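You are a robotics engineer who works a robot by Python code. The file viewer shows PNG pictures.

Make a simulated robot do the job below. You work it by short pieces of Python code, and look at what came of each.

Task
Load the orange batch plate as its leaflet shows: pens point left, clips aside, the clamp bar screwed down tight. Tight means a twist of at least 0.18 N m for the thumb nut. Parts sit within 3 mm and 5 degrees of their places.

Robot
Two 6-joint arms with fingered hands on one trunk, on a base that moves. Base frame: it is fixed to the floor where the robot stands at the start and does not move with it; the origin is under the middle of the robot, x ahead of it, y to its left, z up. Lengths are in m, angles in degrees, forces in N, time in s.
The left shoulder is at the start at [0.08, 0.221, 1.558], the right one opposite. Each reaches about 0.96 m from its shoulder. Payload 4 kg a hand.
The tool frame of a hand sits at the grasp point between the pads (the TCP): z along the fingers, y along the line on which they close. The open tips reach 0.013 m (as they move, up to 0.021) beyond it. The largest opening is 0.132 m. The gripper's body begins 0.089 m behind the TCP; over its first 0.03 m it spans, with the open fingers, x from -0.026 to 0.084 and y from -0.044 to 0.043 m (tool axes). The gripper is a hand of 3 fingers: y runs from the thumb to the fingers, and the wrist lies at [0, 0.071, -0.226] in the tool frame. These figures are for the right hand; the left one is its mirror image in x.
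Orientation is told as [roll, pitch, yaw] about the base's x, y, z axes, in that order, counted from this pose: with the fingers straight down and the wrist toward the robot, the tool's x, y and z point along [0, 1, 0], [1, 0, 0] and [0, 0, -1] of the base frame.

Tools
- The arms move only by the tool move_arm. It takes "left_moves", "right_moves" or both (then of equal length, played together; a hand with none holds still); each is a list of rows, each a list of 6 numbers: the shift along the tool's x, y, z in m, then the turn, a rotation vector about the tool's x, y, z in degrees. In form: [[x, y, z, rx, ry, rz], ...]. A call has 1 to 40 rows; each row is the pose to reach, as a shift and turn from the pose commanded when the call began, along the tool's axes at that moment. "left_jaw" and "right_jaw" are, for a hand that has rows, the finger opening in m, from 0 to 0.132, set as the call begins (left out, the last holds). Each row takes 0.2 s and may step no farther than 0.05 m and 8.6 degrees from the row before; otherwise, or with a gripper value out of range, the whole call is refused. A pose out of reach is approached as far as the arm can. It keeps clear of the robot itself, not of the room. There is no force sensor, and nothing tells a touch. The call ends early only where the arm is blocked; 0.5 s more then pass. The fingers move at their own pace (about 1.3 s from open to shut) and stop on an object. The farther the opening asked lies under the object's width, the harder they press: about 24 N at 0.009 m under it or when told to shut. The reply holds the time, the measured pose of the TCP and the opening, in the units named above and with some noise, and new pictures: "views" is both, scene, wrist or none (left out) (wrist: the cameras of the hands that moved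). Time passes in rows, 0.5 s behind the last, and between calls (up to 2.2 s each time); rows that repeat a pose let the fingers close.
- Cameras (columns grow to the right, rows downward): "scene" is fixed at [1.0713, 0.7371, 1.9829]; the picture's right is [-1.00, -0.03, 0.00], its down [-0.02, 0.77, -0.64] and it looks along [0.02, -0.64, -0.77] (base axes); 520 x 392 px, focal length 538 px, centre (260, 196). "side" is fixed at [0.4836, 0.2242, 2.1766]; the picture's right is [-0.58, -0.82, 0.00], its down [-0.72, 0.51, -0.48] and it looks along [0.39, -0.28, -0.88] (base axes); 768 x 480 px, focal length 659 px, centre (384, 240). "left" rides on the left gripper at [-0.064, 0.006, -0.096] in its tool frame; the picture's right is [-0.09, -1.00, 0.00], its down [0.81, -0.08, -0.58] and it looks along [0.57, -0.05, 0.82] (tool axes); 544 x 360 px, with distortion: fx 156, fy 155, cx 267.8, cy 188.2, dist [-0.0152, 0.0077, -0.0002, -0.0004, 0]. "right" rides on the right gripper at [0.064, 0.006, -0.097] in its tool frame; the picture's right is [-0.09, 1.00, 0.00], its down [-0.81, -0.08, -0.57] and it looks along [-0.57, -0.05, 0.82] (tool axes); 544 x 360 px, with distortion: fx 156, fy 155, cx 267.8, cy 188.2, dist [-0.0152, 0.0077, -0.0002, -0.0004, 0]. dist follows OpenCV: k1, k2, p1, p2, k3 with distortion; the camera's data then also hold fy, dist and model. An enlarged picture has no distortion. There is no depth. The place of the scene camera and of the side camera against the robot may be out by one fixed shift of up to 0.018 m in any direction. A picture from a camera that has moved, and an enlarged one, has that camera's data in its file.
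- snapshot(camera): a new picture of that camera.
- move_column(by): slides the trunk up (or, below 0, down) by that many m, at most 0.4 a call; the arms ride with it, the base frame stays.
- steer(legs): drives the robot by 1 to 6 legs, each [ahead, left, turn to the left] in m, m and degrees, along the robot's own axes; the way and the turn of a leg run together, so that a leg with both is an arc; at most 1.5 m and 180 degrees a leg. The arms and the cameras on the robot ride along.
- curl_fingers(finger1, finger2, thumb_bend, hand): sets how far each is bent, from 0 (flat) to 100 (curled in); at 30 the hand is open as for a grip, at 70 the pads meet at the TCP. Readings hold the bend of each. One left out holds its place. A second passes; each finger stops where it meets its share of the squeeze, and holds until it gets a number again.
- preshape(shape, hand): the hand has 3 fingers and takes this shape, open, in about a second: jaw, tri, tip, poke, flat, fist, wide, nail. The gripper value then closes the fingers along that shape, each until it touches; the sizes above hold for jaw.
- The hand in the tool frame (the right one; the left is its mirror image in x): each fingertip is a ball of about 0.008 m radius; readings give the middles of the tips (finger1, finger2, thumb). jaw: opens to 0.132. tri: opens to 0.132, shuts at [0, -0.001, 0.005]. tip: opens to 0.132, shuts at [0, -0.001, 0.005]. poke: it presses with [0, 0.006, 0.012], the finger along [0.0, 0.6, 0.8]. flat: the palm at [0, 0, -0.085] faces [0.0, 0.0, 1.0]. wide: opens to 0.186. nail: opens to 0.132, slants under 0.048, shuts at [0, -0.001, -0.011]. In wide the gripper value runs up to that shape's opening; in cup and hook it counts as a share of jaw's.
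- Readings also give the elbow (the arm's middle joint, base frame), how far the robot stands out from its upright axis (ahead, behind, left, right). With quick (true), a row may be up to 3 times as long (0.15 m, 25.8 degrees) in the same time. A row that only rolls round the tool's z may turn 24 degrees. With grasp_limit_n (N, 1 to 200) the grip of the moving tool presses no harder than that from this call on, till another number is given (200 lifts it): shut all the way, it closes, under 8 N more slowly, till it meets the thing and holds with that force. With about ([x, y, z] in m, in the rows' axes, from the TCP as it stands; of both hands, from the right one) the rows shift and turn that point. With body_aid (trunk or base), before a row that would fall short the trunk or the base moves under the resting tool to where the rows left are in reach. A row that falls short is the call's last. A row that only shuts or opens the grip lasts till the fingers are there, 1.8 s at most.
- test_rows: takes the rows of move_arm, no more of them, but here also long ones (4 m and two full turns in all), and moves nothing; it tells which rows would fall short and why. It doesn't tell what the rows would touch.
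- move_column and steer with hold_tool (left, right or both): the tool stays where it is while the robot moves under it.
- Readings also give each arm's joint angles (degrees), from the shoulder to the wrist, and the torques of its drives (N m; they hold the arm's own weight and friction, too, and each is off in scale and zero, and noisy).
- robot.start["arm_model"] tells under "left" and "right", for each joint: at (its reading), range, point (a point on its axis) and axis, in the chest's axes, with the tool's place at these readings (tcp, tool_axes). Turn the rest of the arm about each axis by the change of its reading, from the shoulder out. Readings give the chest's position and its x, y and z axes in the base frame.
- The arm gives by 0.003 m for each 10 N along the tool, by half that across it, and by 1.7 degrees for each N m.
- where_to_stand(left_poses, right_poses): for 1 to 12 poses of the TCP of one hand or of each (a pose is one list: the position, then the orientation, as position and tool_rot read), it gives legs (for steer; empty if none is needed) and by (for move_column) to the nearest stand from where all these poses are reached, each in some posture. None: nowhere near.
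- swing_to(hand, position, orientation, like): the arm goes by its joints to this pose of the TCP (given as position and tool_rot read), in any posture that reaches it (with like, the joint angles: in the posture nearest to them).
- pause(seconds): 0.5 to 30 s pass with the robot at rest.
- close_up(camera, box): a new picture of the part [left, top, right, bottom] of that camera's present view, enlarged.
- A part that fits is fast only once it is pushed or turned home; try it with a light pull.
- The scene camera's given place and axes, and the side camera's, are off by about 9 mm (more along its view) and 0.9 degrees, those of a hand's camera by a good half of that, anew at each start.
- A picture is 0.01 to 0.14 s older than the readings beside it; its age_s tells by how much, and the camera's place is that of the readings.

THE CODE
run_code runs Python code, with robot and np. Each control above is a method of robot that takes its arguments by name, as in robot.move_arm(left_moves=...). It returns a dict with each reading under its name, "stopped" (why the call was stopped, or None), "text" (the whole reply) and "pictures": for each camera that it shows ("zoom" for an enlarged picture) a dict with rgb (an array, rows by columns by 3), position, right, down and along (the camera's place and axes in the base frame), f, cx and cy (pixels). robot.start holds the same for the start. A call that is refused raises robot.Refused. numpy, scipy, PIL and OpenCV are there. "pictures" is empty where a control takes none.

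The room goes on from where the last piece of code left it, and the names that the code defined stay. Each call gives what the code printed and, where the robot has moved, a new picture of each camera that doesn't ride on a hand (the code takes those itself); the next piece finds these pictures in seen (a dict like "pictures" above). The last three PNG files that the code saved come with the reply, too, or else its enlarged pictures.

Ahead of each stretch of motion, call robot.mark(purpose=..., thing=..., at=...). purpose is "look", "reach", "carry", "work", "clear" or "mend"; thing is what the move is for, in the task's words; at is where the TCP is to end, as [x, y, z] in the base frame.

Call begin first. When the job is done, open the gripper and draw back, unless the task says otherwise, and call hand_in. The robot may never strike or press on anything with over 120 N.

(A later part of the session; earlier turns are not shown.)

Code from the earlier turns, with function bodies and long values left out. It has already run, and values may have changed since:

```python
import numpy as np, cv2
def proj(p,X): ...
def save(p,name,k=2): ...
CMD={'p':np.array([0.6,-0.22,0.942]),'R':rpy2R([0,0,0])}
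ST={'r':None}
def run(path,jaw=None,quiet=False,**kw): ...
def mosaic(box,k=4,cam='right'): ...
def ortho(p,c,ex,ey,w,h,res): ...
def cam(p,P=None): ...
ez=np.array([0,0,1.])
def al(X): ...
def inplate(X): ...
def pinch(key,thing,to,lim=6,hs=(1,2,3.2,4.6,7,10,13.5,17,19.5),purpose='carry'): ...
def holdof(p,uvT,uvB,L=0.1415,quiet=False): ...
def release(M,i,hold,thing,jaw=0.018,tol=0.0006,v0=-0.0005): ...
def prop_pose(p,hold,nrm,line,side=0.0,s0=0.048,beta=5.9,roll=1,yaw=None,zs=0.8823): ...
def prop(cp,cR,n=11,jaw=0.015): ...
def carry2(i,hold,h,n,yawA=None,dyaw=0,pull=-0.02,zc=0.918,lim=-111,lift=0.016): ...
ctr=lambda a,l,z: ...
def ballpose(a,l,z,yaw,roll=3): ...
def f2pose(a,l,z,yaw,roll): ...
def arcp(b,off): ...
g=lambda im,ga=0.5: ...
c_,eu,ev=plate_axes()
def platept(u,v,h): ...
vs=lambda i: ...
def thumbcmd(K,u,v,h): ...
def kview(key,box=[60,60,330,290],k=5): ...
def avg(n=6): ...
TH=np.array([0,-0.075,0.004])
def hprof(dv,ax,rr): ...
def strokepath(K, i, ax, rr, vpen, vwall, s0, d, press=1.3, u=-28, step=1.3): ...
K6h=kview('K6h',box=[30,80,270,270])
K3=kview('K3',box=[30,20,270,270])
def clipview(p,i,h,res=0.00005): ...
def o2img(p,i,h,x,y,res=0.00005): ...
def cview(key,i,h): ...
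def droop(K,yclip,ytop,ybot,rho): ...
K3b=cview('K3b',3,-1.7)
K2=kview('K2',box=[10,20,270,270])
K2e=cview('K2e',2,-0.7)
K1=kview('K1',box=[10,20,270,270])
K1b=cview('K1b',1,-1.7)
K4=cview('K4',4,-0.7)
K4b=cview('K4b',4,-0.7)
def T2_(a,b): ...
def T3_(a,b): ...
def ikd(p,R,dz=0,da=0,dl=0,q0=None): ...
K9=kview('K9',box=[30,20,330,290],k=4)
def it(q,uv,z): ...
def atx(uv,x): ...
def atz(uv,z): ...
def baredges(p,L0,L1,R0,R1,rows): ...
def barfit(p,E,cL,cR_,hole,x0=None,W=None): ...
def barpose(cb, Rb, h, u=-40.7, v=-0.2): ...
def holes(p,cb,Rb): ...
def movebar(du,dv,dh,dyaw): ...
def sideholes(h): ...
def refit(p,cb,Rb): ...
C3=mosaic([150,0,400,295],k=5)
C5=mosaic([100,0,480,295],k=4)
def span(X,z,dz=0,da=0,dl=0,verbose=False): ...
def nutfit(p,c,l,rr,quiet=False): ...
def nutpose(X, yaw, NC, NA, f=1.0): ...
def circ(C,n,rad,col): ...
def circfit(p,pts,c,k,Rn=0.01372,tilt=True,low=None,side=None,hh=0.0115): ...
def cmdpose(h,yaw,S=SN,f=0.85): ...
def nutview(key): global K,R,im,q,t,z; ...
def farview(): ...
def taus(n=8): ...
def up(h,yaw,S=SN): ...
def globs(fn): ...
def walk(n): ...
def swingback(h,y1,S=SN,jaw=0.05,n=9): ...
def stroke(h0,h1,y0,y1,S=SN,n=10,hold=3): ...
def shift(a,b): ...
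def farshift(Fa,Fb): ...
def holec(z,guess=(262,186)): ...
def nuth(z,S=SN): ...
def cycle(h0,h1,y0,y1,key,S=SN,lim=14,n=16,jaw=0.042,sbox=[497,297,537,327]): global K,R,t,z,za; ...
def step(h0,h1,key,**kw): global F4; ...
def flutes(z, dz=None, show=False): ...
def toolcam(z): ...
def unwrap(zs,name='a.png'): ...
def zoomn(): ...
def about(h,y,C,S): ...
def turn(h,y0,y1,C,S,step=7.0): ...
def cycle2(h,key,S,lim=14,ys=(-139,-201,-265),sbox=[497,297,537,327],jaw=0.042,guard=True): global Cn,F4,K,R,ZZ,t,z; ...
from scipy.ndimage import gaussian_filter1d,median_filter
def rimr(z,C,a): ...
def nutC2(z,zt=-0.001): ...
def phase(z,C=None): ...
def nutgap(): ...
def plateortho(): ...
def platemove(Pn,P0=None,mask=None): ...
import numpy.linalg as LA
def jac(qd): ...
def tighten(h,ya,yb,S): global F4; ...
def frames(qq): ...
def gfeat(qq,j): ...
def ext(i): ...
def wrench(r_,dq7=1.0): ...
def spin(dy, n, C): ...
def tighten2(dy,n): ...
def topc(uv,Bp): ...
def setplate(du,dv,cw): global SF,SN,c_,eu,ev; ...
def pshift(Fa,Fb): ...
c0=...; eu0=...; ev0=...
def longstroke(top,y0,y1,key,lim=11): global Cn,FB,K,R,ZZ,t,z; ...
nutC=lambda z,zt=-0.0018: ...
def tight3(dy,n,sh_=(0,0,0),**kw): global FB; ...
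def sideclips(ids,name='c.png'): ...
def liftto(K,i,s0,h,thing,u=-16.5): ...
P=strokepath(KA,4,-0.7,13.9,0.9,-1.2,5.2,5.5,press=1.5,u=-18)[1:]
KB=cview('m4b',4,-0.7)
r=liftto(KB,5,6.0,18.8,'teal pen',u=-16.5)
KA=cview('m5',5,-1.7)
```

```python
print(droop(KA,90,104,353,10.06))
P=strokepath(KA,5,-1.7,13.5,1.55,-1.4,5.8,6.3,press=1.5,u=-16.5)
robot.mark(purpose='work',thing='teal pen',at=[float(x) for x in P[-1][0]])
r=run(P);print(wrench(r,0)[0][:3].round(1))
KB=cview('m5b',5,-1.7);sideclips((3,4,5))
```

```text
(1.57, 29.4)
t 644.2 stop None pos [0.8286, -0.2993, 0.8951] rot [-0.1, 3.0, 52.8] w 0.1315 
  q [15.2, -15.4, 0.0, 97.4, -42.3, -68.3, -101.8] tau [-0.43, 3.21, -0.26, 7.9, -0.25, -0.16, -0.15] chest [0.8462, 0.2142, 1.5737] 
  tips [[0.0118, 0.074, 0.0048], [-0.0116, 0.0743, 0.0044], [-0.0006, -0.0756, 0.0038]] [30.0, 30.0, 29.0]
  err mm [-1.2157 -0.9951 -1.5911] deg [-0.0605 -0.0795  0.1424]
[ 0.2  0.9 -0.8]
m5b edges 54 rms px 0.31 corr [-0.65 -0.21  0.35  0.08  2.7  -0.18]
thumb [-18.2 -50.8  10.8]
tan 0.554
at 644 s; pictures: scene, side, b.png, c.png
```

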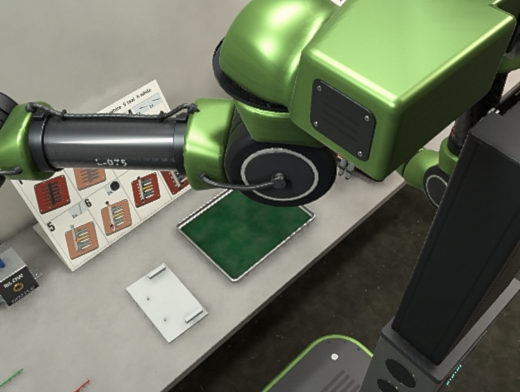

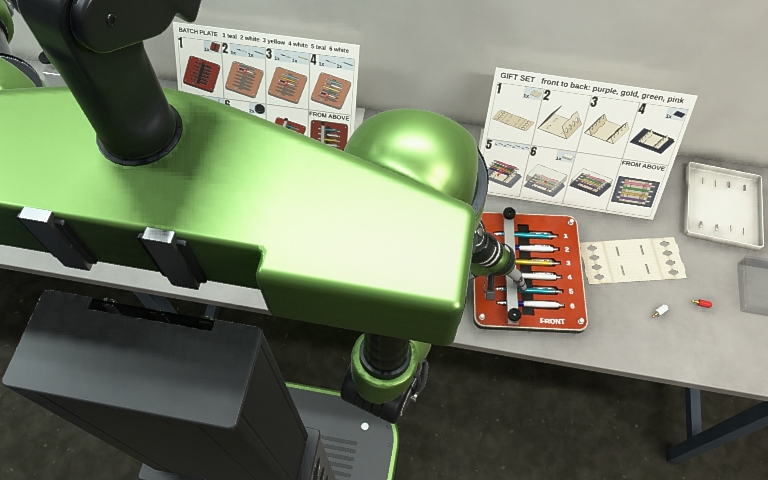

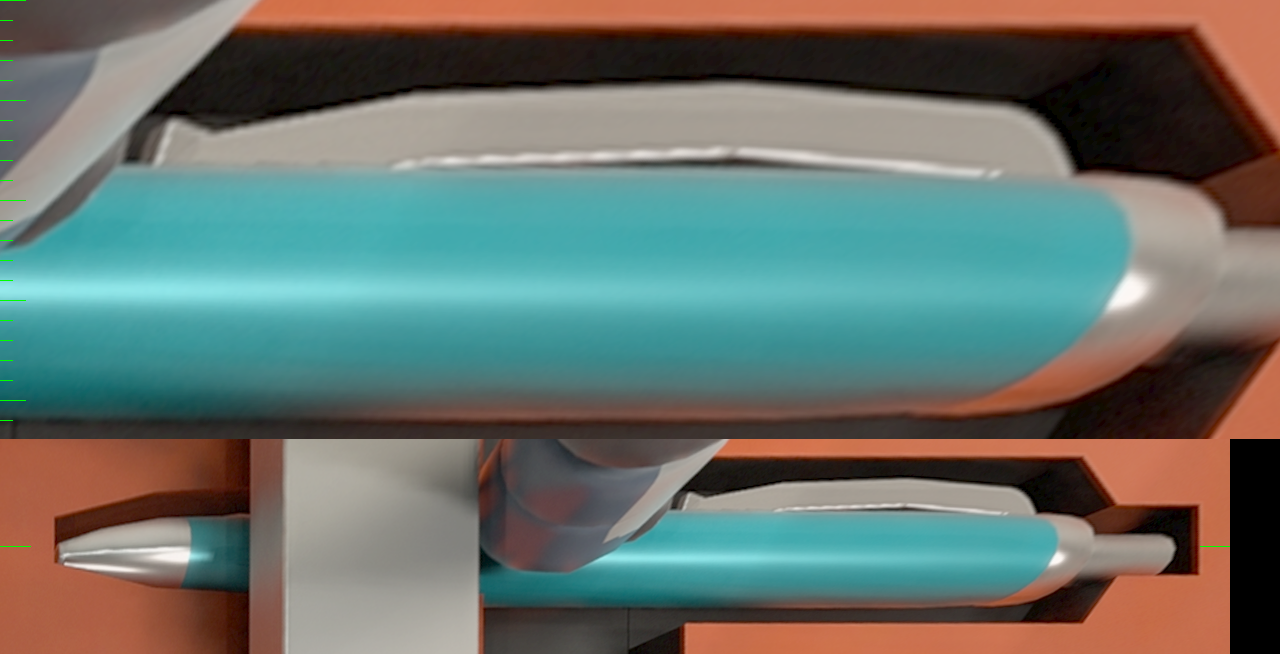

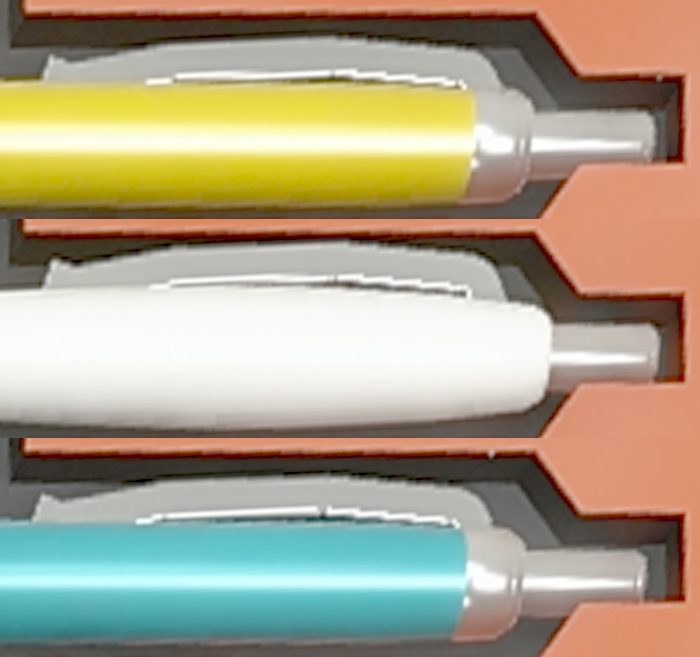

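```python
print('pen5',droop(KB,81,167,418,10.06),ST['r']['right_elbow'],al(np.array(ST['r']['right_elbow'])))
r=liftto(KB,6,5.4,19.0,'white pen',u=-16.0)
KA=cview('m6',6,-0.7);sideclips((4,5,6));save(g(KA['rgb'],0.7),'a.png',0.9)
```

```text
pen5 (-1.62, -2.3) [0.7137, 0.0559, 1.2034] [0.4651 0.5442 1.2034]
t 646.5 stop None pos [0.804, -0.2836, 0.9023] rot [0.0, 2.9, 52.9] w 0.1315 
  q [18.5, -19.3, 0.0, 101.9, -41.4, -66.6, -104.8] tau [0.02, 3.56, -0.22, 7.92, -0.5, 0.07, -0.11] chest [0.8461, 0.2141, 1.5737] 
  tips [[0.0118, 0.074, 0.0048], [-0.0116, 0.0743, 0.0044], [0.001, -0.075, 0.0034]] [30.0, 30.0, 30.0]
  err mm [-1.7129 -0.9256 -2.5552] deg [ 0.0796 -0.0605  0.2372]
m6 edges 43 rms px 0.25 corr [ 1.62 -0.19 -0.22  0.27  3.24 -2.18]
thumb [-15.9 -79.8  18.6]
tan 0.477
at 646 s; pictures: scene, side, b.png, c.png, a.png
```

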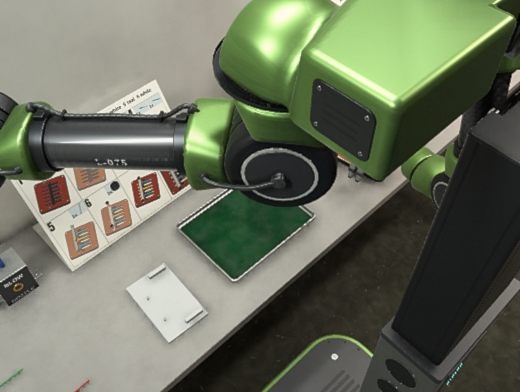

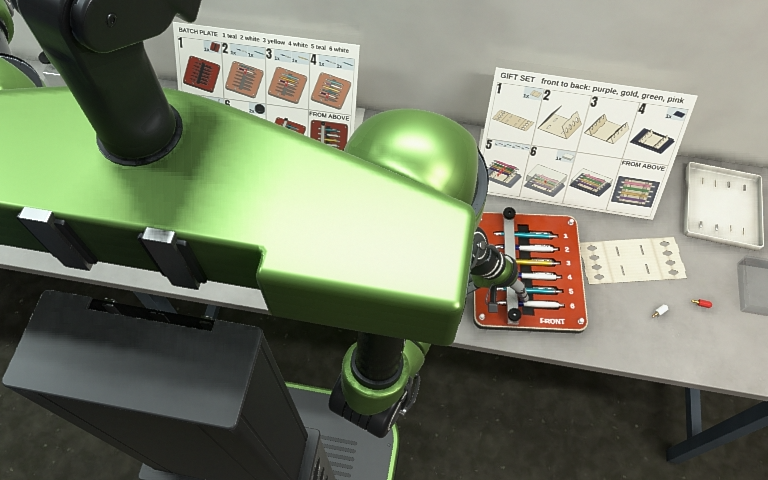

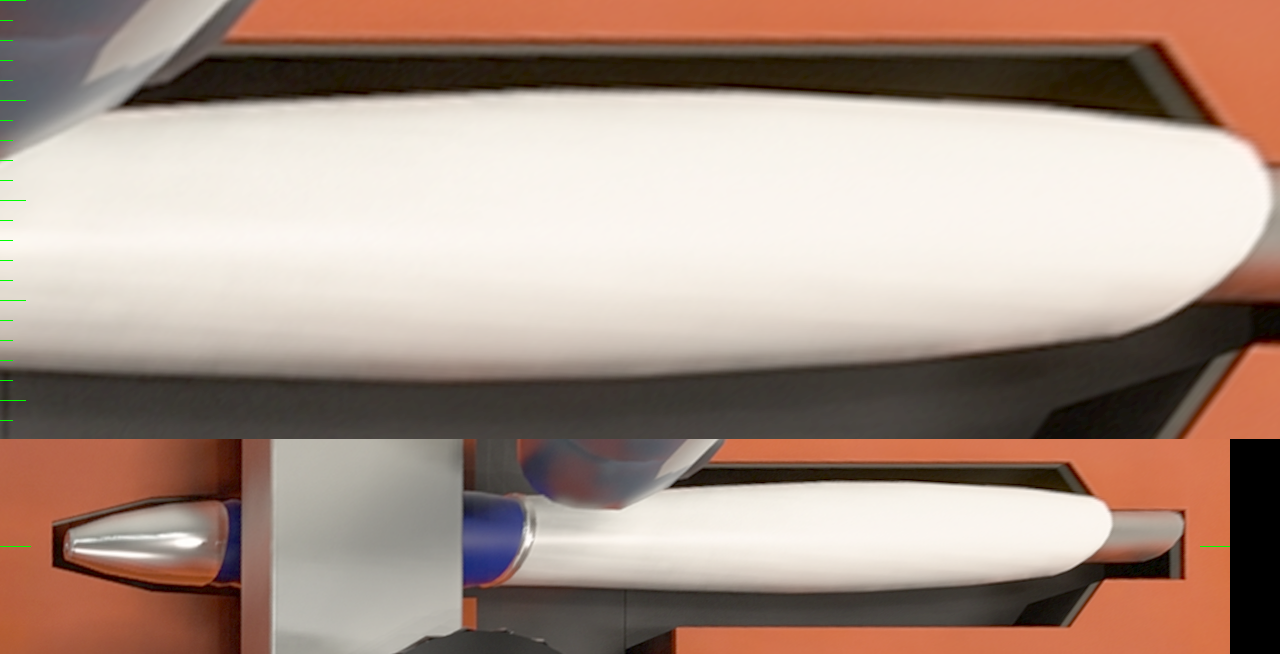

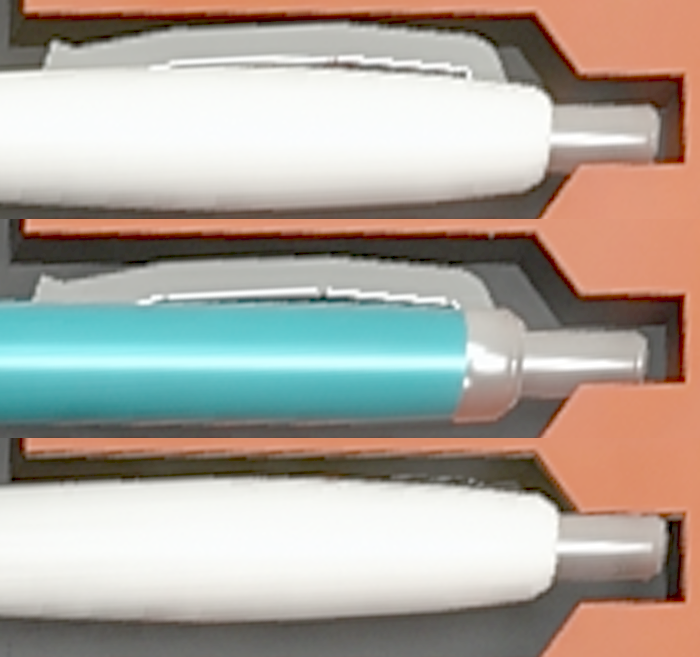

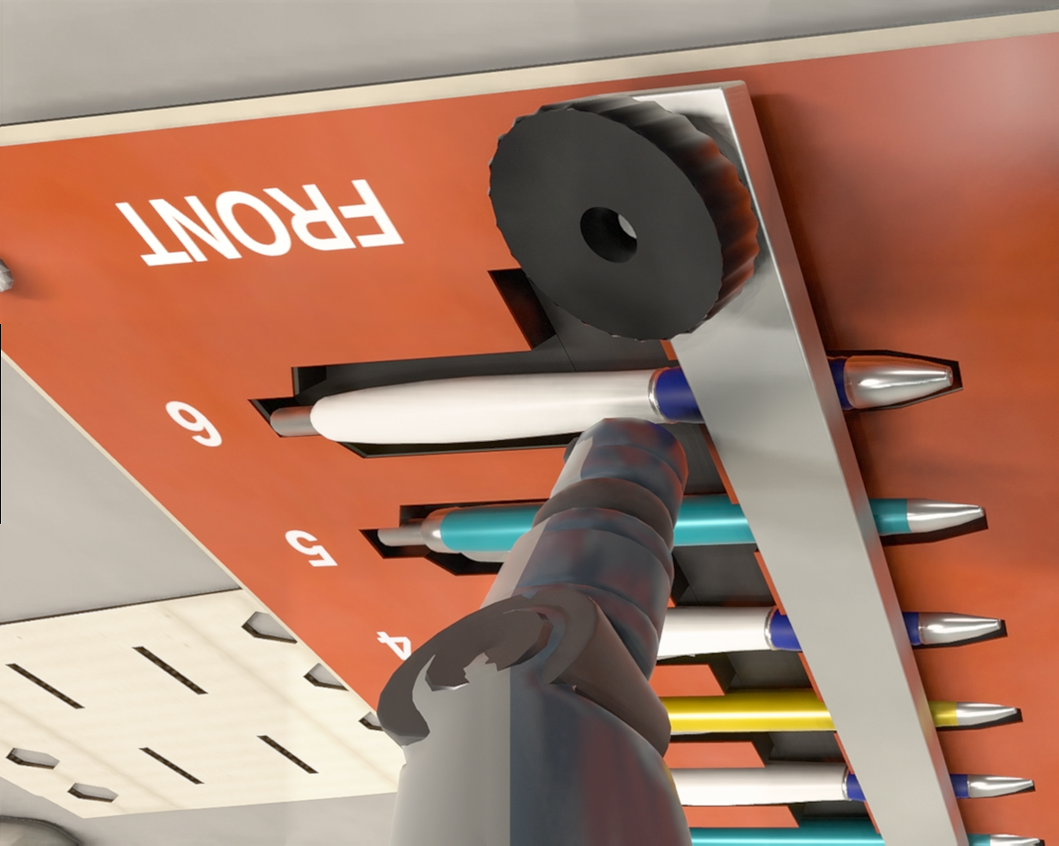

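```python
P=strokepath(KA,6,-0.7,13.9,1.3,-1.3,6.3,6.4,press=1.6,u=-17.5)[1:]
robot.mark(purpose='work',thing='white pen',at=[float(x) for x in P[-1][0]])
r=run([thumbcmd(KA,-17.5,vs(6)+6.4,15.2)]+P);print(wrench(r,0)[0][:3].round(1))
KB=cview('m6b',6,-0.7);sideclips((4,5,6))
```

```text
t 648.4 stop None pos [0.8012, -0.2794, 0.8951] rot [-0.1, 3.0, 52.8] w 0.1315 
  q [18.6, -19.8, 0.0, 101.0, -41.9, -65.4, -104.0] tau [0.37, 1.89, -0.31, 8.01, -0.24, -0.1, -0.2] chest [0.8461, 0.2144, 1.5737] 
  tips [[0.0118, 0.074, 0.0048], [-0.0116, 0.0743, 0.0044], [0.001, -0.075, 0.0034]] [30.0, 30.0, 29.0]
  err mm [-1.367  -1.1896 -2.741 ] deg [-0.0605 -0.0795  0.1424]
[ 0.3  0.6 -0.7]
m6b edges 36 rms px 0.22 corr [ 0.72 -0.21  1.07  0.01  0.56 -1.14]
thumb [-16.9 -84.4  11.9]
tan 0.551
at 648 s; pictures: scene, side, b.png, c.png
```

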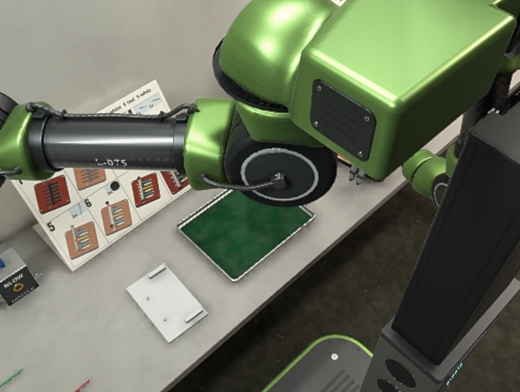

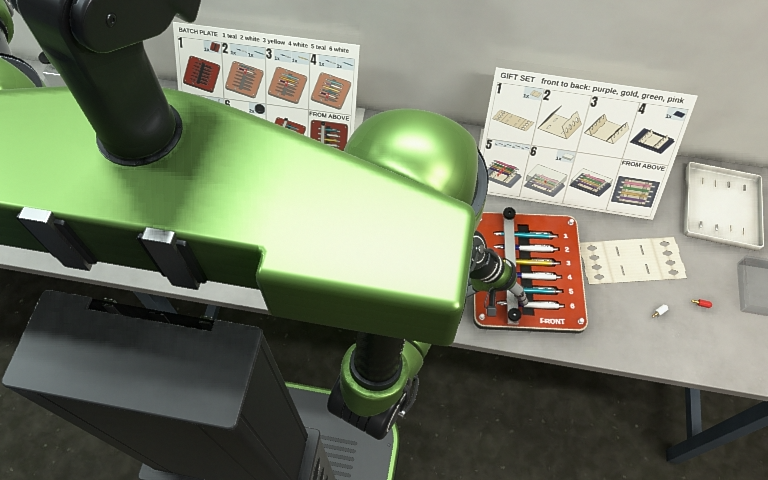

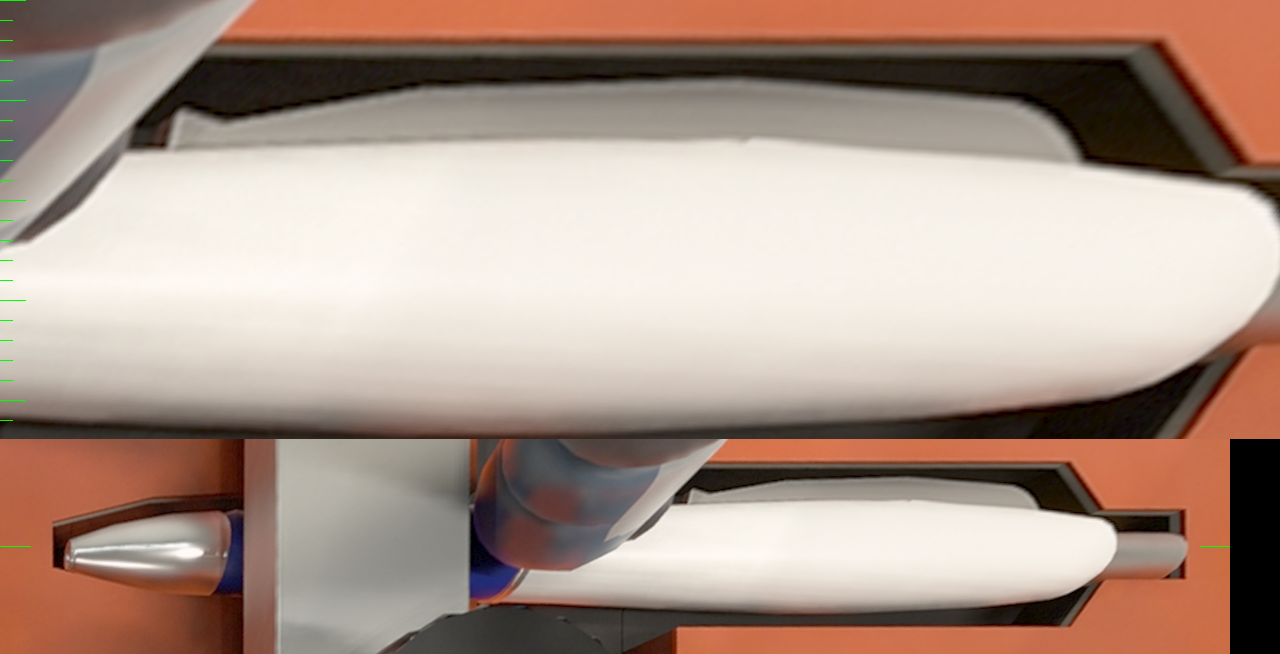

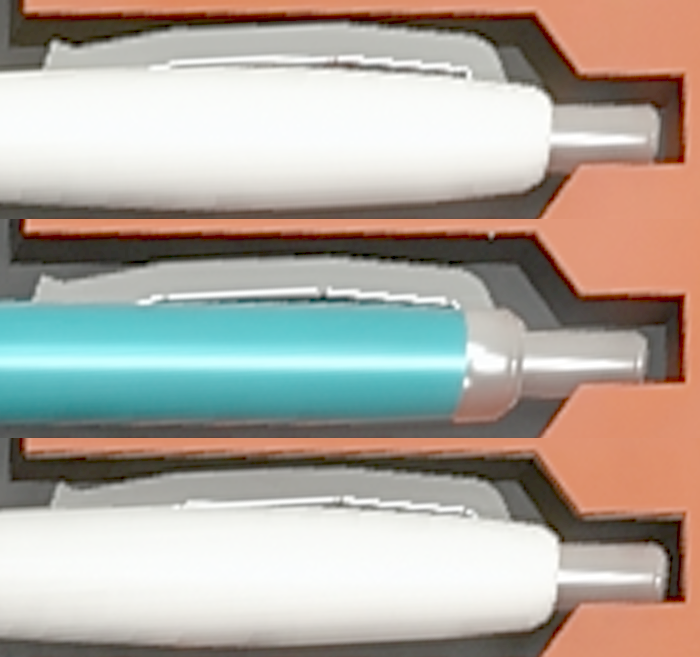

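```python
print('pen6',droop(KB,76,138,435,10.75))
p0=CMD['p'].copy();Rc=CMD['R']
r=run([(p0-ev*0.0009*f-ez*0.0002,Rc) for f in (0.5,1,1)]);print(wrench(r,0)[0][:3].round(1))
KB=cview('m6c',6,-0.7);sideclips((4,5,6))
```

```text
pen6 (-1.33, 5.3)
t 649.4 stop None pos [0.8004, -0.2782, 0.8953] rot [-0.1, 3.0, 52.8] w 0.1315 
  q [18.7, -19.9, 0.0, 101.2, -41.9, -65.4, -104.0] tau [-0.38, 2.67, -0.4, 8.01, -0.4, -0.16, -0.08] chest [0.8461, 0.2145, 1.5737] 
  tips [[0.0118, 0.074, 0.0048], [-0.0116, 0.0743, 0.0044], [0.001, -0.075, 0.0034]] [30.0, 30.0, 28.0]
  err mm [-1.4514 -0.5354 -2.341 ] deg [-0.0605 -0.0795  0.1424]
[ 0.1  0.1 -1.2]
m6c edges 37 rms px 0.25 corr [ 0.27 -0.91 -0.09 -0.16  2.29 -0.52]
thumb [-17.2 -85.8  12.1]
tan 0.563
at 649 s; pictures: scene, side, b.png, c.png
```

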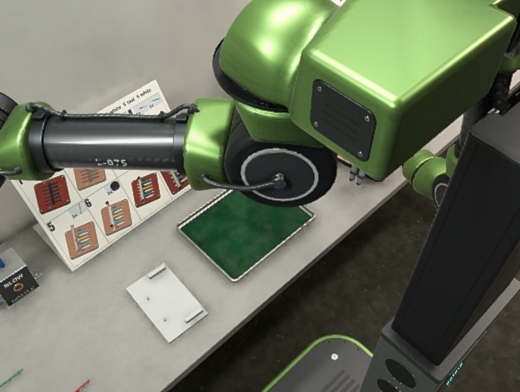

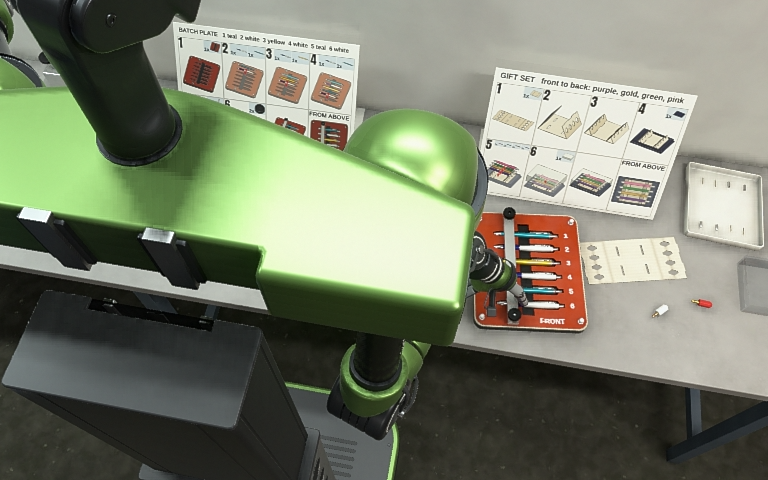

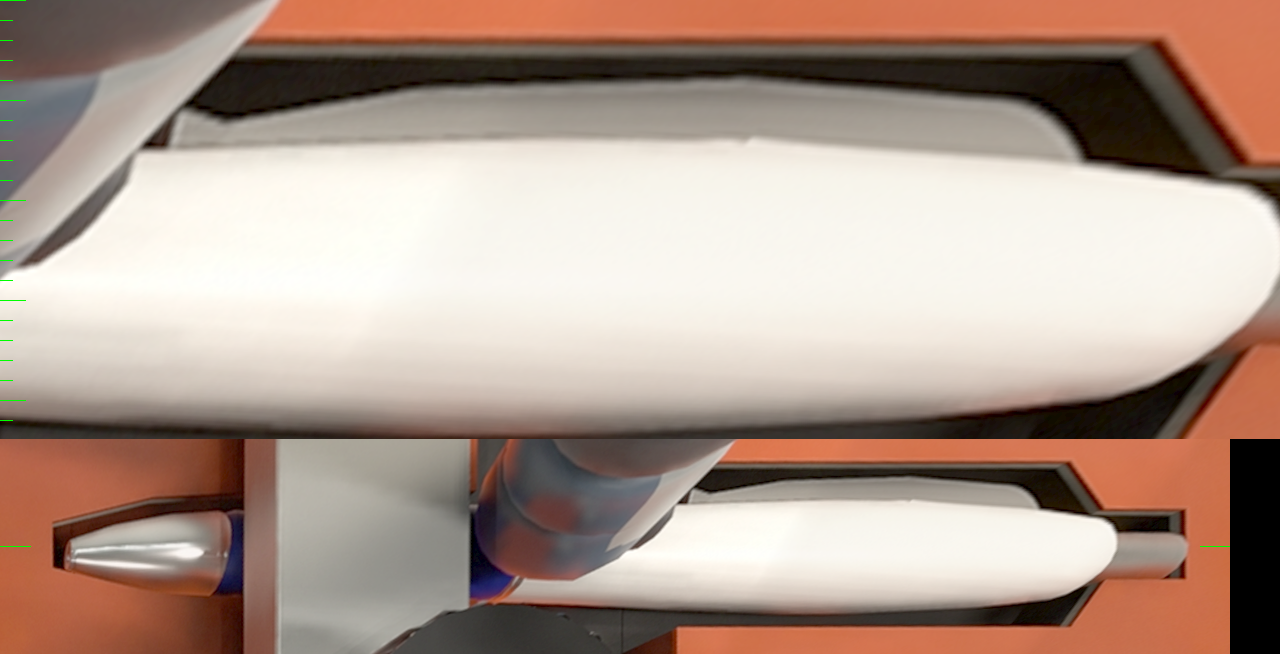

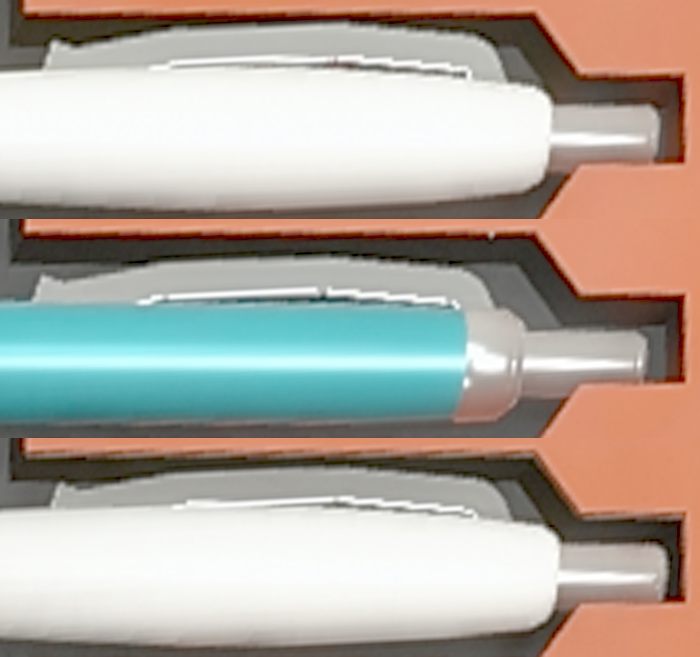

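```python
def polar(K,i,phi,rad,vp=-1.33,ax=-0.7,u=-18.5):
    return thumbcmd(K,u,vs(i)+vp+rad*np.sin(np.radians(phi)),ax+rad*np.cos(np.radians(phi)))
P=[polar(KB,6,1,14.2),polar(KB,6,5,16.5),polar(KB,6,24,17.0),polar(KB,6,38,16.3),polar(KB,6,38,14.3),polar(KB,6,38,13.0),polar(KB,6,35.5,12.8),polar(KB,6,33,12.8),polar(KB,6,33,12.8)]
robot.mark(purpose='mend',thing='white pen',at=[float(x) for x in P[-1][0]])
r=run(P);print(wrench(r,0)[0][:3].round(1))
KC=cview('m6d',6,-0.7);sideclips((4,5,6));t,R=cam(KC)['T'];d_=inplate(t+R@TH)[1:]-[vs(6)-1.33,-0.7];print('phi',np.degrees(np.arctan2(*d_)),'rad',LA.norm(d_))
```

```text
t 651.3 stop None pos [0.8068, -0.283, 0.8926] rot [-0.2, 3.0, 53.0] w 0.1315 
  q [18.0, -19.0, 0.0, 100.0, -42.0, -65.7, -103.3] tau [0.43, 1.89, -0.25, 7.82, -0.4, -0.3, -0.23] chest [0.8463, 0.2142, 1.5737] 
  tips [[0.0118, 0.074, 0.0048], [-0.0116, 0.0743, 0.0044], [0.001, -0.075, 0.0034]] [30.0, 30.0, 28.0]
  err mm [-1.0398 -2.4086 -2.9791] deg [-0.1207 -0.1592  0.3477]
[ 1.1  0.3 -0.9]
m6d edges 38 rms px 0.23 corr [ 0.85 -0.56 -0.05 -1.04  0.84 -0.52]
thumb [-17.5 -78.2   9.4]
tan 0.506
phi 38.472549176391716 rad 12.886543773314962
at 651 s; pictures: scene, side, b.png, c.png
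```

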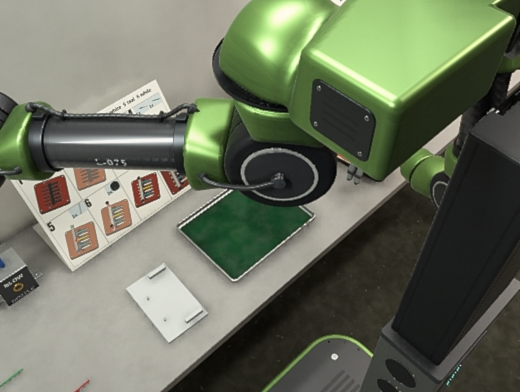

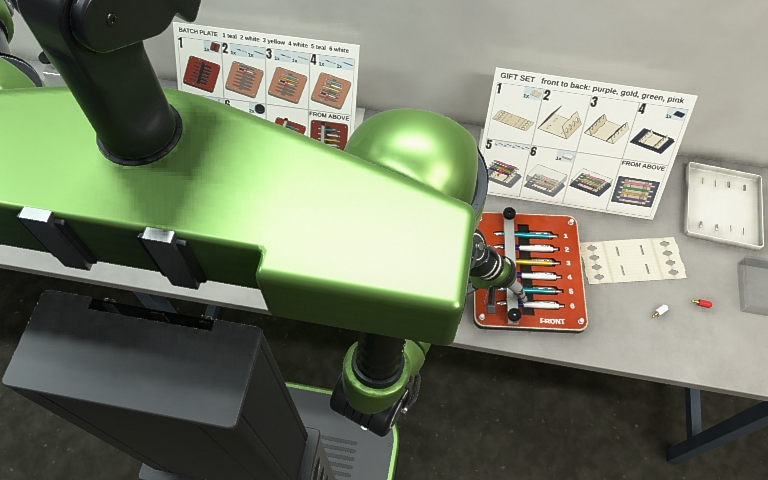

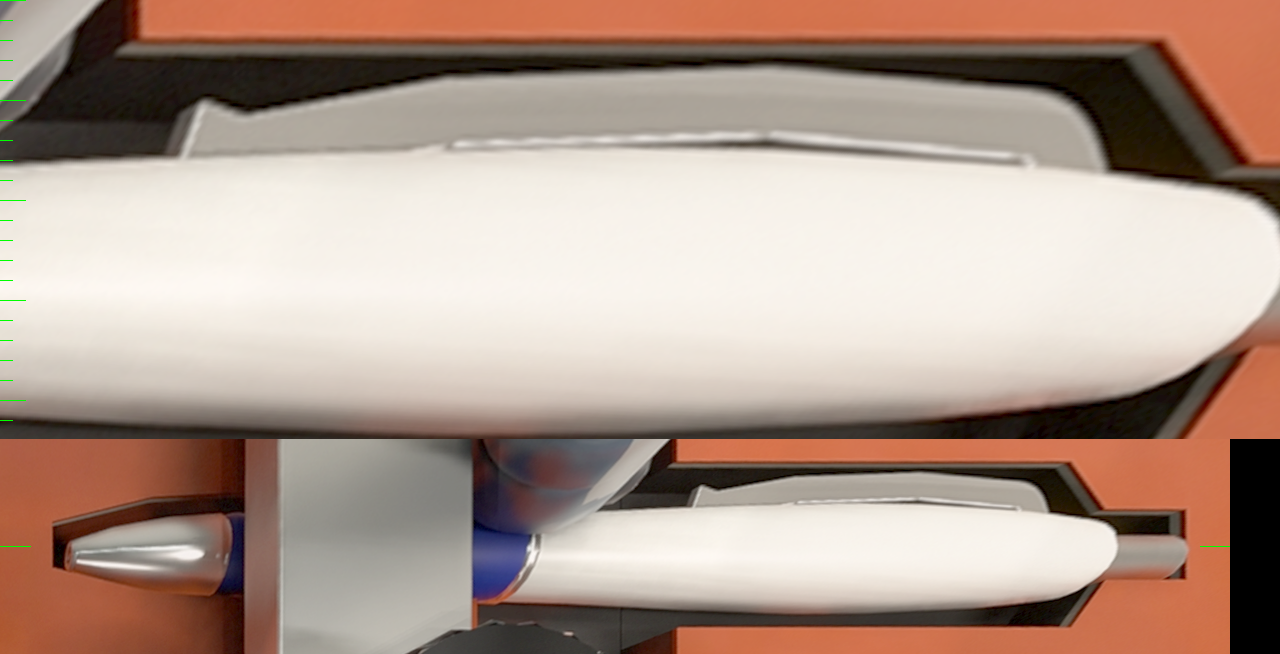

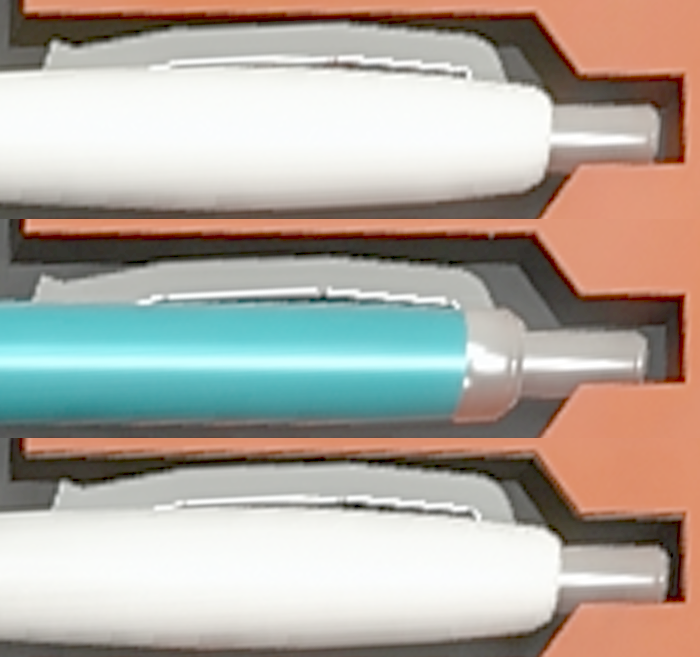

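```python
print('pen6',droop(KC,64,145,437,10.75))
def edge(p,i,h,u,v0,v1,du=1.5):
    # strongest edge between v0 and v1 (mm from the slot's line), seen on height h
    res=0.00002;im=ortho(cam(p),platept(u,vs(i)+(v0+v1)/2,h),eu,ev,2*du*1e-3,abs(v1-v0)*1e-3,res).astype(np.float32).mean(1).mean(1)
    d=np.abs(gaussian_filter1d(im,5,order=1));d[:6]=0;d[-6:]=0;k=d.argmax();w=d[max(k-10,0):k+11];kk=(w*np.arange(max(k-10,0),max(k-10,0)+len(w))).sum()/w.sum()
    return max(v0,v1)-(kk+0.5)*res*1e3
def views(i,h):
    K_=mosaic([20,20,270,300],k=6);K_['key']=KC['key'];K_['tool']=KC['tool'];return K_
KW=views(6,-0.7)
pics=dict(K2e=K2e,K1=K1,K1b=K1b,K4=K4,K4b=K4b)
rows_=[]
for nm,p_ in pics.items():
    q_=cam(p_);cp_=q_['position']-c0;cv,ch,cuu=cp_@ev0*1e3,cp_[2]*1e3,cp_@eu0*1e3
    im_=ortho(q_,c0+eu0*0.033+ev0*(vs(2)+2)*1e-3-ez*0.0007,eu0,ev0,0.064,0.026,0.00005);im_=g(im_,0.7).copy()
    cv2.putText(im_,f'{nm} tan {(vs(2)-cv)/(ch+0.7):.3f}',(10,500),0,1.2,(0,255,0),2)
    for y in range(0,520,20):cv2.line(im_,(0,y),(12 if y%100 else 25,y),(0,255,0),1)
    rows_.append(im_)
for i in (2,3,4,5,6):
    cp_=inplate(cam(KW)['position']);print(i,(vs(i)-cp_[1])/(cp_[2]+0.7))
save(np.vstack([np.hstack(rows_[0:2]),np.hstack(rows_[2:4])]),'a.png',0.55);save(g(KW['rgb'],0.7),'b.png',0.7)
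```

```text
pen6 (-1.55, -3.9)
2 1.7822948678665906
3 1.4631818977700193
4 1.1440689276734481
5 0.8249559575768768
6 0.5058429874803055
at 651 s; pictures: a.png, b.png
```

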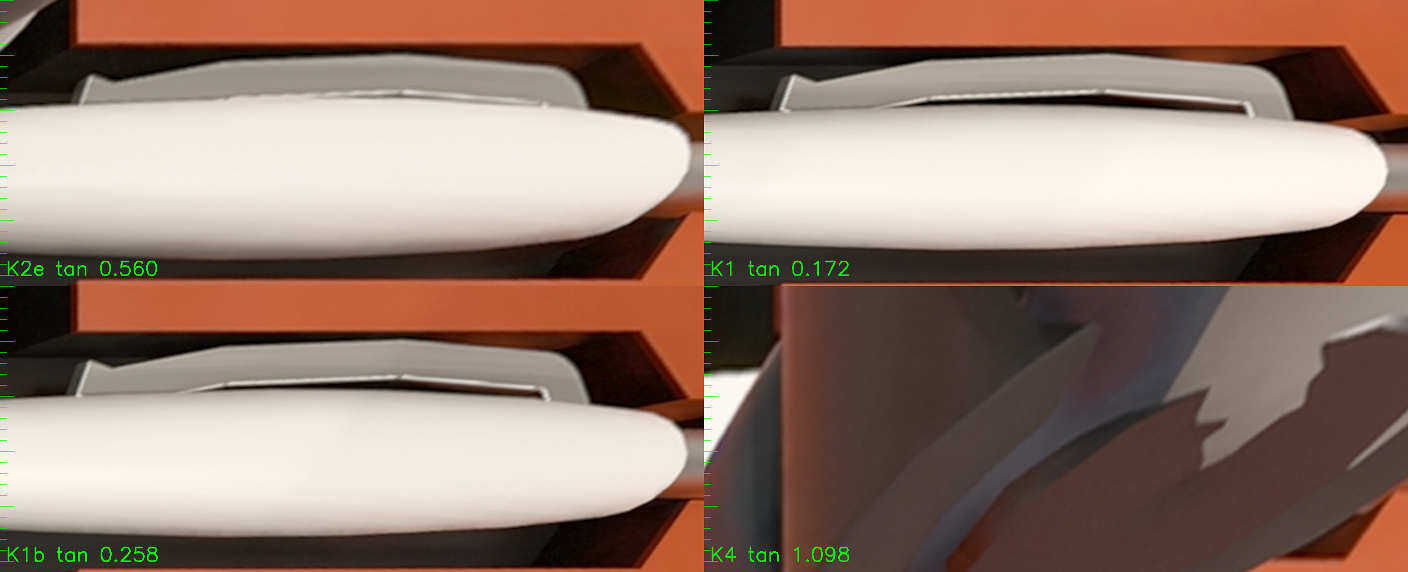

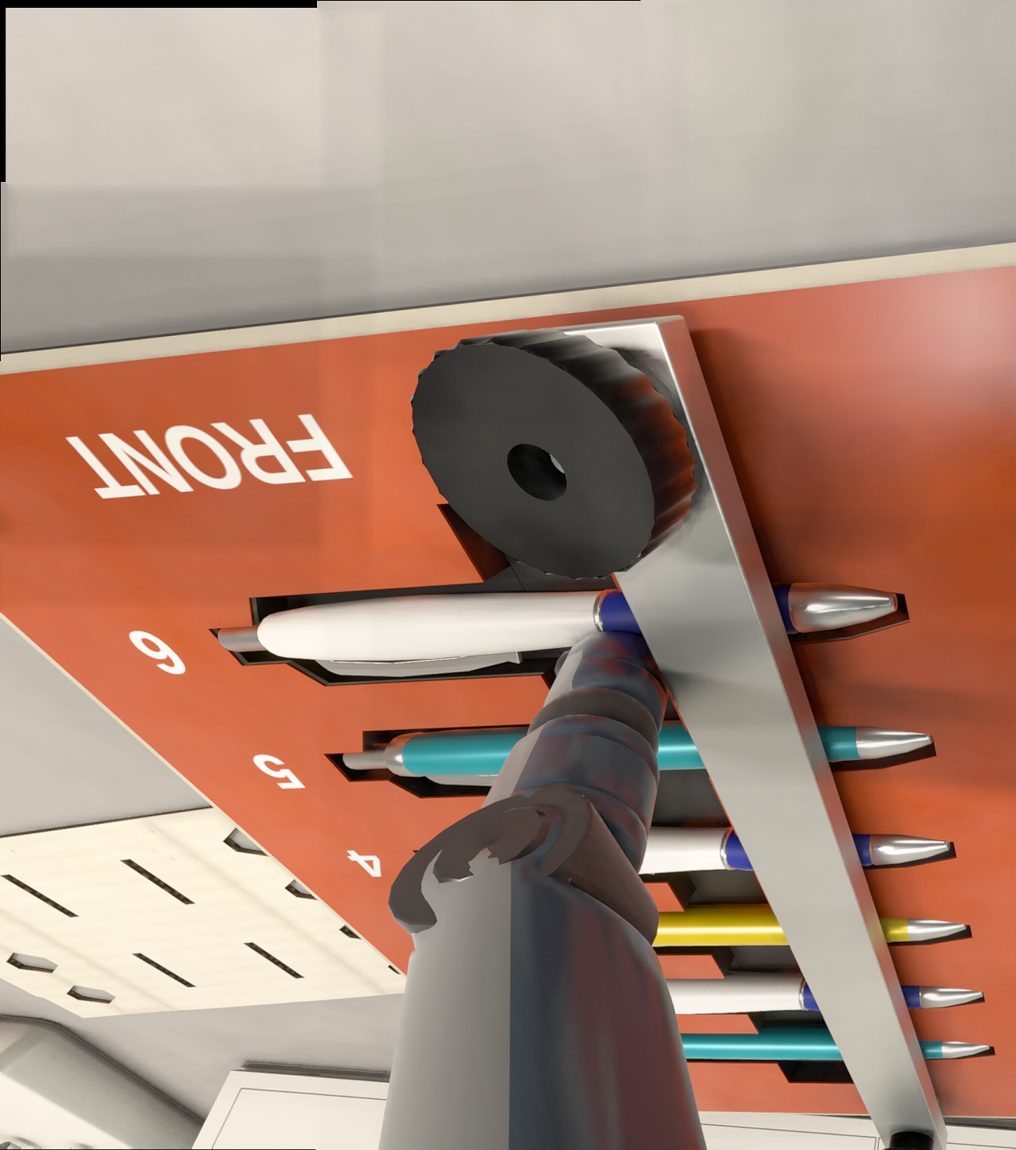

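```python
def prof(p,i,h,u,du,PL):
    cc,e1,e2=PL;res=0.00002
    im=ortho(cam(p),cc+e1*u*1e-3+e2*(vs(i)+1)*1e-3+ez*h*1e-3,e1,e2,2*du*1e-3,0.026,res).astype(np.float32)
    return 14-(np.arange(im.shape[0])+0.5)*0.02,im.mean(1).mean(1)
def edg(v,I,lo,hi,sign):
    d=-sign*gaussian_filter1d(I,4,order=1);m=(v>lo)&(v<hi);k=np.where(m)[0][d[m].argmax()];w=d[k-8:k+9].clip(0);return (w*v[k-8:k+9]).sum()/w.sum()
def clipm(p,i,h,PL,ub=27):
    cc,e1,e2=PL;cp_=cam(p)['position']-cc;ta=(vs(i)-cp_@e2*1e3)/(cp_[2]*1e3-h)
    best=[]
    for u in np.arange(34,44,0.5):
        v,I=prof(p,i,h,u,0.75,PL);best.append(edg(v,I,7.8,10.6,-1))
    k=int(np.argmax(gaussian_filter1d(np.array(best),1)));v,I=prof(p,i,h,ub,2,PL);fr=edg(v,I,-10.5,-6,+1)
    return dict(tan=round(ta,3),clip=round(best[k],2),upk=34+k/2,front=round(fr,2),v=v,I=I)
PLo=(c0,eu0,ev0);PLn=(c_,eu,ev)
for nm,p_,i,PL in (('K2e',K2e,2,PLo),('K1',K1,2,PLo),('K1b',K1b,2,PLo),('K4b',K4b,4,PLo),('K6h',K6h,6,PLo),('KB',KB,6,PLn),('KC',KC,6,PLn),('KW',KW,6,PLn)):
    m=clipm(p_,i,-0.7,PL);bk=edg(m['v'],m['I'],4.2,6.6,-1);print(nm,{k:m[k] for k in('tan','clip','upk','front')},'back',round(bk,2),'r',round((bk-m['front'])/2/np.hypot(1,m['tan']),2),'off(sym)',round(m['clip']-(bk+m['front'])/2,2))
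```

```text
K2e {'tan': np.float64(0.56), 'clip': np.float64(10.01), 'upk': 37.5, 'front': np.float64(-8.49)} back 6.39 r 6.49 off(sym) 11.06
K1 {'tan': np.float64(0.172), 'clip': np.float64(10.07), 'upk': 37.5, 'front': np.float64(-7.65)} back 5.43 r 6.45 off(sym) 11.18
K1b {'tan': np.float64(0.258), 'clip': np.float64(10.09), 'upk': 37.5, 'front': np.float64(-7.73)} back 5.59 r 6.45 off(sym) 11.16
K4b {'tan': np.float64(0.537), 'clip': np.float64(10.17), 'upk': 38.0, 'front': np.float64(-8.31)} back 6.57 r 6.56 off(sym) 11.04
K6h {'tan': np.float64(0.538), 'clip': np.float64(9.93), 'upk': 38.5, 'front': np.float64(-8.45)} back 6.39 r 6.53 off(sym) 10.96
KB {'tan': np.float64(0.563), 'clip': np.float64(9.03), 'upk': 38.0, 'front': np.float64(-8.69)} back 5.97 r 6.39 off(sym) 10.39
KC {'tan': np.float64(0.506), 'clip': np.float64(9.63), 'upk': 39.5, 'front': np.float64(-8.67)} back 6.06 r 6.57 off(sym) 10.93
KW {'tan': np.float64(0.506), 'clip': np.float64(9.61), 'upk': 39.5, 'front': np.float64(-8.67)} back 6.06 r 6.57 off(sym) 10.91
at 651 s; pictures: none, as the robot has not moved
```

```python
for k,v in list(globals().items()):
    if isinstance(v,dict) and 'rgb' in v and 'tool' in v and 'r' in v and 286<v['r']['time_s']<392:
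        q_=cam(v);cp_=q_['position']-c0;H_,W_=v['rgb'].shape[:2];o=[]
        for i in range(1,7):
            X=c0+eu0*0.038+ev0*(vs(i)+9)*1e-3;uv=proj(q_,X);ok=(X-q_['position'])@q_['along']>0 and 0<uv[0]<W_ and 0<uv[1]<H_
            if ok:o.append((i,round((vs(i)-cp_@ev0*1e3)/(cp_[2]*1e3),2)))
        print(k,v['key'],v['r']['time_s'],(np.array([cp_@eu0,cp_@ev0,cp_[2]])*1e3).round(0),round(v['f']),'edges' in v,o)
```

```text
v K4b 294.0 [-113.  -76.  109.] 761 True [(1, np.float64(1.48)), (2, np.float64(1.17)), (3, np.float64(0.85)), (4, np.float64(0.54)), (5, np.float64(0.23)), (6, np.float64(-0.08))]
N2 Nu2 368.9 [-705.  138.  101.] 769 False []
q_ K4b 294.0 [-113.  -76.  109.] 761 True [(1, np.float64(1.48)), (2, np.float64(1.17)), (3, np.float64(0.85)), (4, np.float64(0.54)), (5, np.float64(0.23)), (6, np.float64(-0.08))]
K1 K1 287.3 [-110.   31.  114.] 752 True [(1, np.float64(0.47)), (2, np.float64(0.17)), (3, np.float64(-0.13))]
K1b K1b 289.6 [-109.   23.  107.] 761 True [(1, np.float64(0.58)), (2, np.float64(0.26)), (3, np.float64(-0.06))]
K4 K4 292.2 [-111.  -72.  111.] 761 True [(1, np.float64(1.41)), (2, np.float64(1.1)), (3, np.float64(0.8)), (4, np.float64(0.5)), (5, np.float64(0.19)), (6, np.float64(-0.11))]
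K4b K4b 294.0 [-113.  -76.  109.] 761 True [(1, np.float64(1.48)), (2, np.float64(1.17)), (3, np.float64(0.85)), (4, np.float64(0.54)), (5, np.float64(0.23)), (6, np.float64(-0.08))]
K9 K9 296.5 [-113.  -75.  167.] 607 True [(1, np.float64(0.96)), (2, np.float64(0.76)), (3, np.float64(0.55)), (4, np.float64(0.35)), (5, np.float64(0.14)), (6, np.float64(-0.06))]
B1 B1 304.6 [-744.  119.  117.] 614 False []
B2 B2 306.0 [-741.  117.   95.] 614 False []
B3 B3 306.9 [-740.  117.   96.] 614 False []
B4 B4 308.3 [-741.  115.  103.] 614 False []
Zb B4z 308.3 [-741.  115.  103.] 919 False []
q1 B1 304.6 [-744.  119.  117.] 614 False []
q2 B2 306.0 [-741.  117.   95.] 614 False []
B5 B5 309.9 [-750.   76.   99.] 460 False []
B6 B6 312.9 [-740.  117.  121.] 614 False []
B7 B7 318.5 [-744.  102.  100.] 614 False []
B8 B8 320.7 [-748.  101.   78.] 611 False []
B9 B9 322.4 [-749.  102.   77.] 611 False []
B10 B10 324.3 [-746.  102.   86.] 611 False []
B11 B11 328.0 [-763.   41.  101.] 614 False []
q7 B7 318.5 [-744.  102.  100.] 614 False []
B12 B12 329.9 [-762.   41.   74.] 614 False []
B13 B13 332.4 [-763.   40.   71.] 614 False []
B14 B14 334.4 [-762.   40.   90.] 614 False []
B15 B15 337.0 [-747.   23.   88.] 614 False []
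B16 B16 340.4 [-741.   98.  104.] 614 False []
B17 B17 343.8 [-741.  105.   76.] 614 False []
B18 B18 345.6 [-739.   98.  110.] 614 False []
C3 C3 355.6 [-40.  59. 101.] 770 True [(3, np.float64(-0.42)), (4, np.float64(-0.76)), (5, np.float64(-1.09)), (6, np.float64(-1.43))]
C5 C5 359.3 [-40.  60. 137.] 614 True [(2, np.float64(-0.06)), (3, np.float64(-0.31)), (4, np.float64(-0.56)), (5, np.float64(-0.81)), (6, np.float64(-1.05))]
N3 Nu3 370.2 [-705.  139.  125.] 769 False []
Zn Nu3z 370.2 [-705.  139.  125.] 923 False []
at 651 s; pictures: none, as the robot has not moved
```

```python
def oimg(p_,i,h,PL,lab=''):
    cc,e1,e2=PL;q_=cam(p_);cp_=q_['position']-cc;ta=(vs(i)-cp_@e2*1e3)/(cp_[2]*1e3-h)
    im_=g(ortho(q_,cc+e1*0.033+e2*(vs(i)+1)*1e-3+ez*h*1e-3,e1,e2,0.064,0.026,0.0001),0.7).copy();cv2.putText(im_,f'{lab} pen{i} tan {ta:.2f}',(5,250),0,0.6,(0,255,0),1);return im_
L=[oimg(K6h,6,-0.7,PLo,'K6h'),oimg(K4b,6,-0.7,PLo,'K4b'),oimg(K4b,4,-0.7,PLo,'K4b'),oimg(C3,4,-0.7,PLo,'C3'),oimg(C5,4,-0.7,PLo,'C5'),oimg(C5,6,-0.7,PLo,'C5'),oimg(K3b,3,-1.7,PLo,'K3b'),oimg(K1b,3,-1.7,PLo,'K1b'),oimg(C3,3,-1.7,PLo,'C3'),oimg(C5,2,-0.7,PLo,'C5')]
save(np.vstack([np.hstack(L[i:i+2]) for i in range(0,10,2)]),'a.png',0.95)
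for nm,p_,i,h in (('K6h',K6h,6,-.7),('K3',K3,6,-.7),('K4',K4,6,-.7),('K4b',K4b,6,-.7),('K9',K9,6,-.7),('K3b',K3b,3,-1.7),('K2',K2,3,-1.7),('K2e',K2e,3,-1.7),('K1',K1,3,-1.7),('K1b',K1b,3,-1.7),('K4b',K4b,5,-1.7),('K6h',K6h,5,-1.7),('K1b',K1b,1,-1.7)):
    try:
        m=clipm(p_,i,h,PLo);rr_=6.45 if h>-1 else 5.5;ax_=m['front']+rr_*np.hypot(1,m['tan']);bk=edg(m['v'],m['I'],ax_+rr_*np.hypot(1,m['tan'])-0.6,ax_+rr_*np.hypot(1,m['tan'])+0.6,-1)
        print(nm,i,'tan',m['tan'],'clip',m['clip'],'upk',m['upk'],'front',m['front'],'back',round(bk,2),'axis',round(ax_,2),'off',round(m['clip']-ax_,2))
    except Exception as e:print(nm,e)
```

```text
K6h 6 tan 0.538 clip 9.93 upk 38.5 front -8.45 back 6.39 axis -1.13 off 11.06
code251:6: RuntimeWarning: invalid value encountered in scalar divide
  d=-sign*gaussian_filter1d(I,4,order=1);m=(v>lo)&(v<hi);k=np.where(m)[0][d[m].argmax()];w=d[k-8:k+9].clip(0);return (w*v[k-8:k+9]).sum()/w.sum()
K3 attempt to get argmax of an empty sequence
K4 attempt to get argmax of an empty sequence
K4b attempt to get argmax of an empty sequence
K9 6 tan -0.059 clip 9.89 upk 39.0 front -7.67 back 5.31 axis -1.21 off 11.1
K3b 3 tan 0.566 clip 10.33 upk 41.0 front -6.93 back 6.33 axis -0.61 off 10.94
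K2 3 tan 0.188 clip 8.79 upk 38.0 front -7.21 back 4.07 axis -1.61 off 10.4
K2e 3 tan 0.244 clip 8.87 upk 38.5 front -7.24 back 4.19 axis -1.58 off 10.45
K1 3 tan -0.124 clip 8.71 upk 38.0 front -7.21 back 4.01 axis -1.67 off 10.38
K1b 3 tan -0.057 clip 8.71 upk 38.0 front -6.13 back 5.16 axis -0.62 off 9.33
K4b 5 tan 0.225 clip 8.93 upk 37.5 front -7.03 back 4.41 axis -1.39 off 10.32
K6h 5 tan 0.823 clip 10.27 upk 38.0 front -8.67 back 6.19 axis -1.55 off 11.82
K1b 1 tan 0.568 clip 9.03 upk 39.0 front -7.79 back 5.39 axis -1.46 off 10.49
at 651 s; pictures: a.png
```

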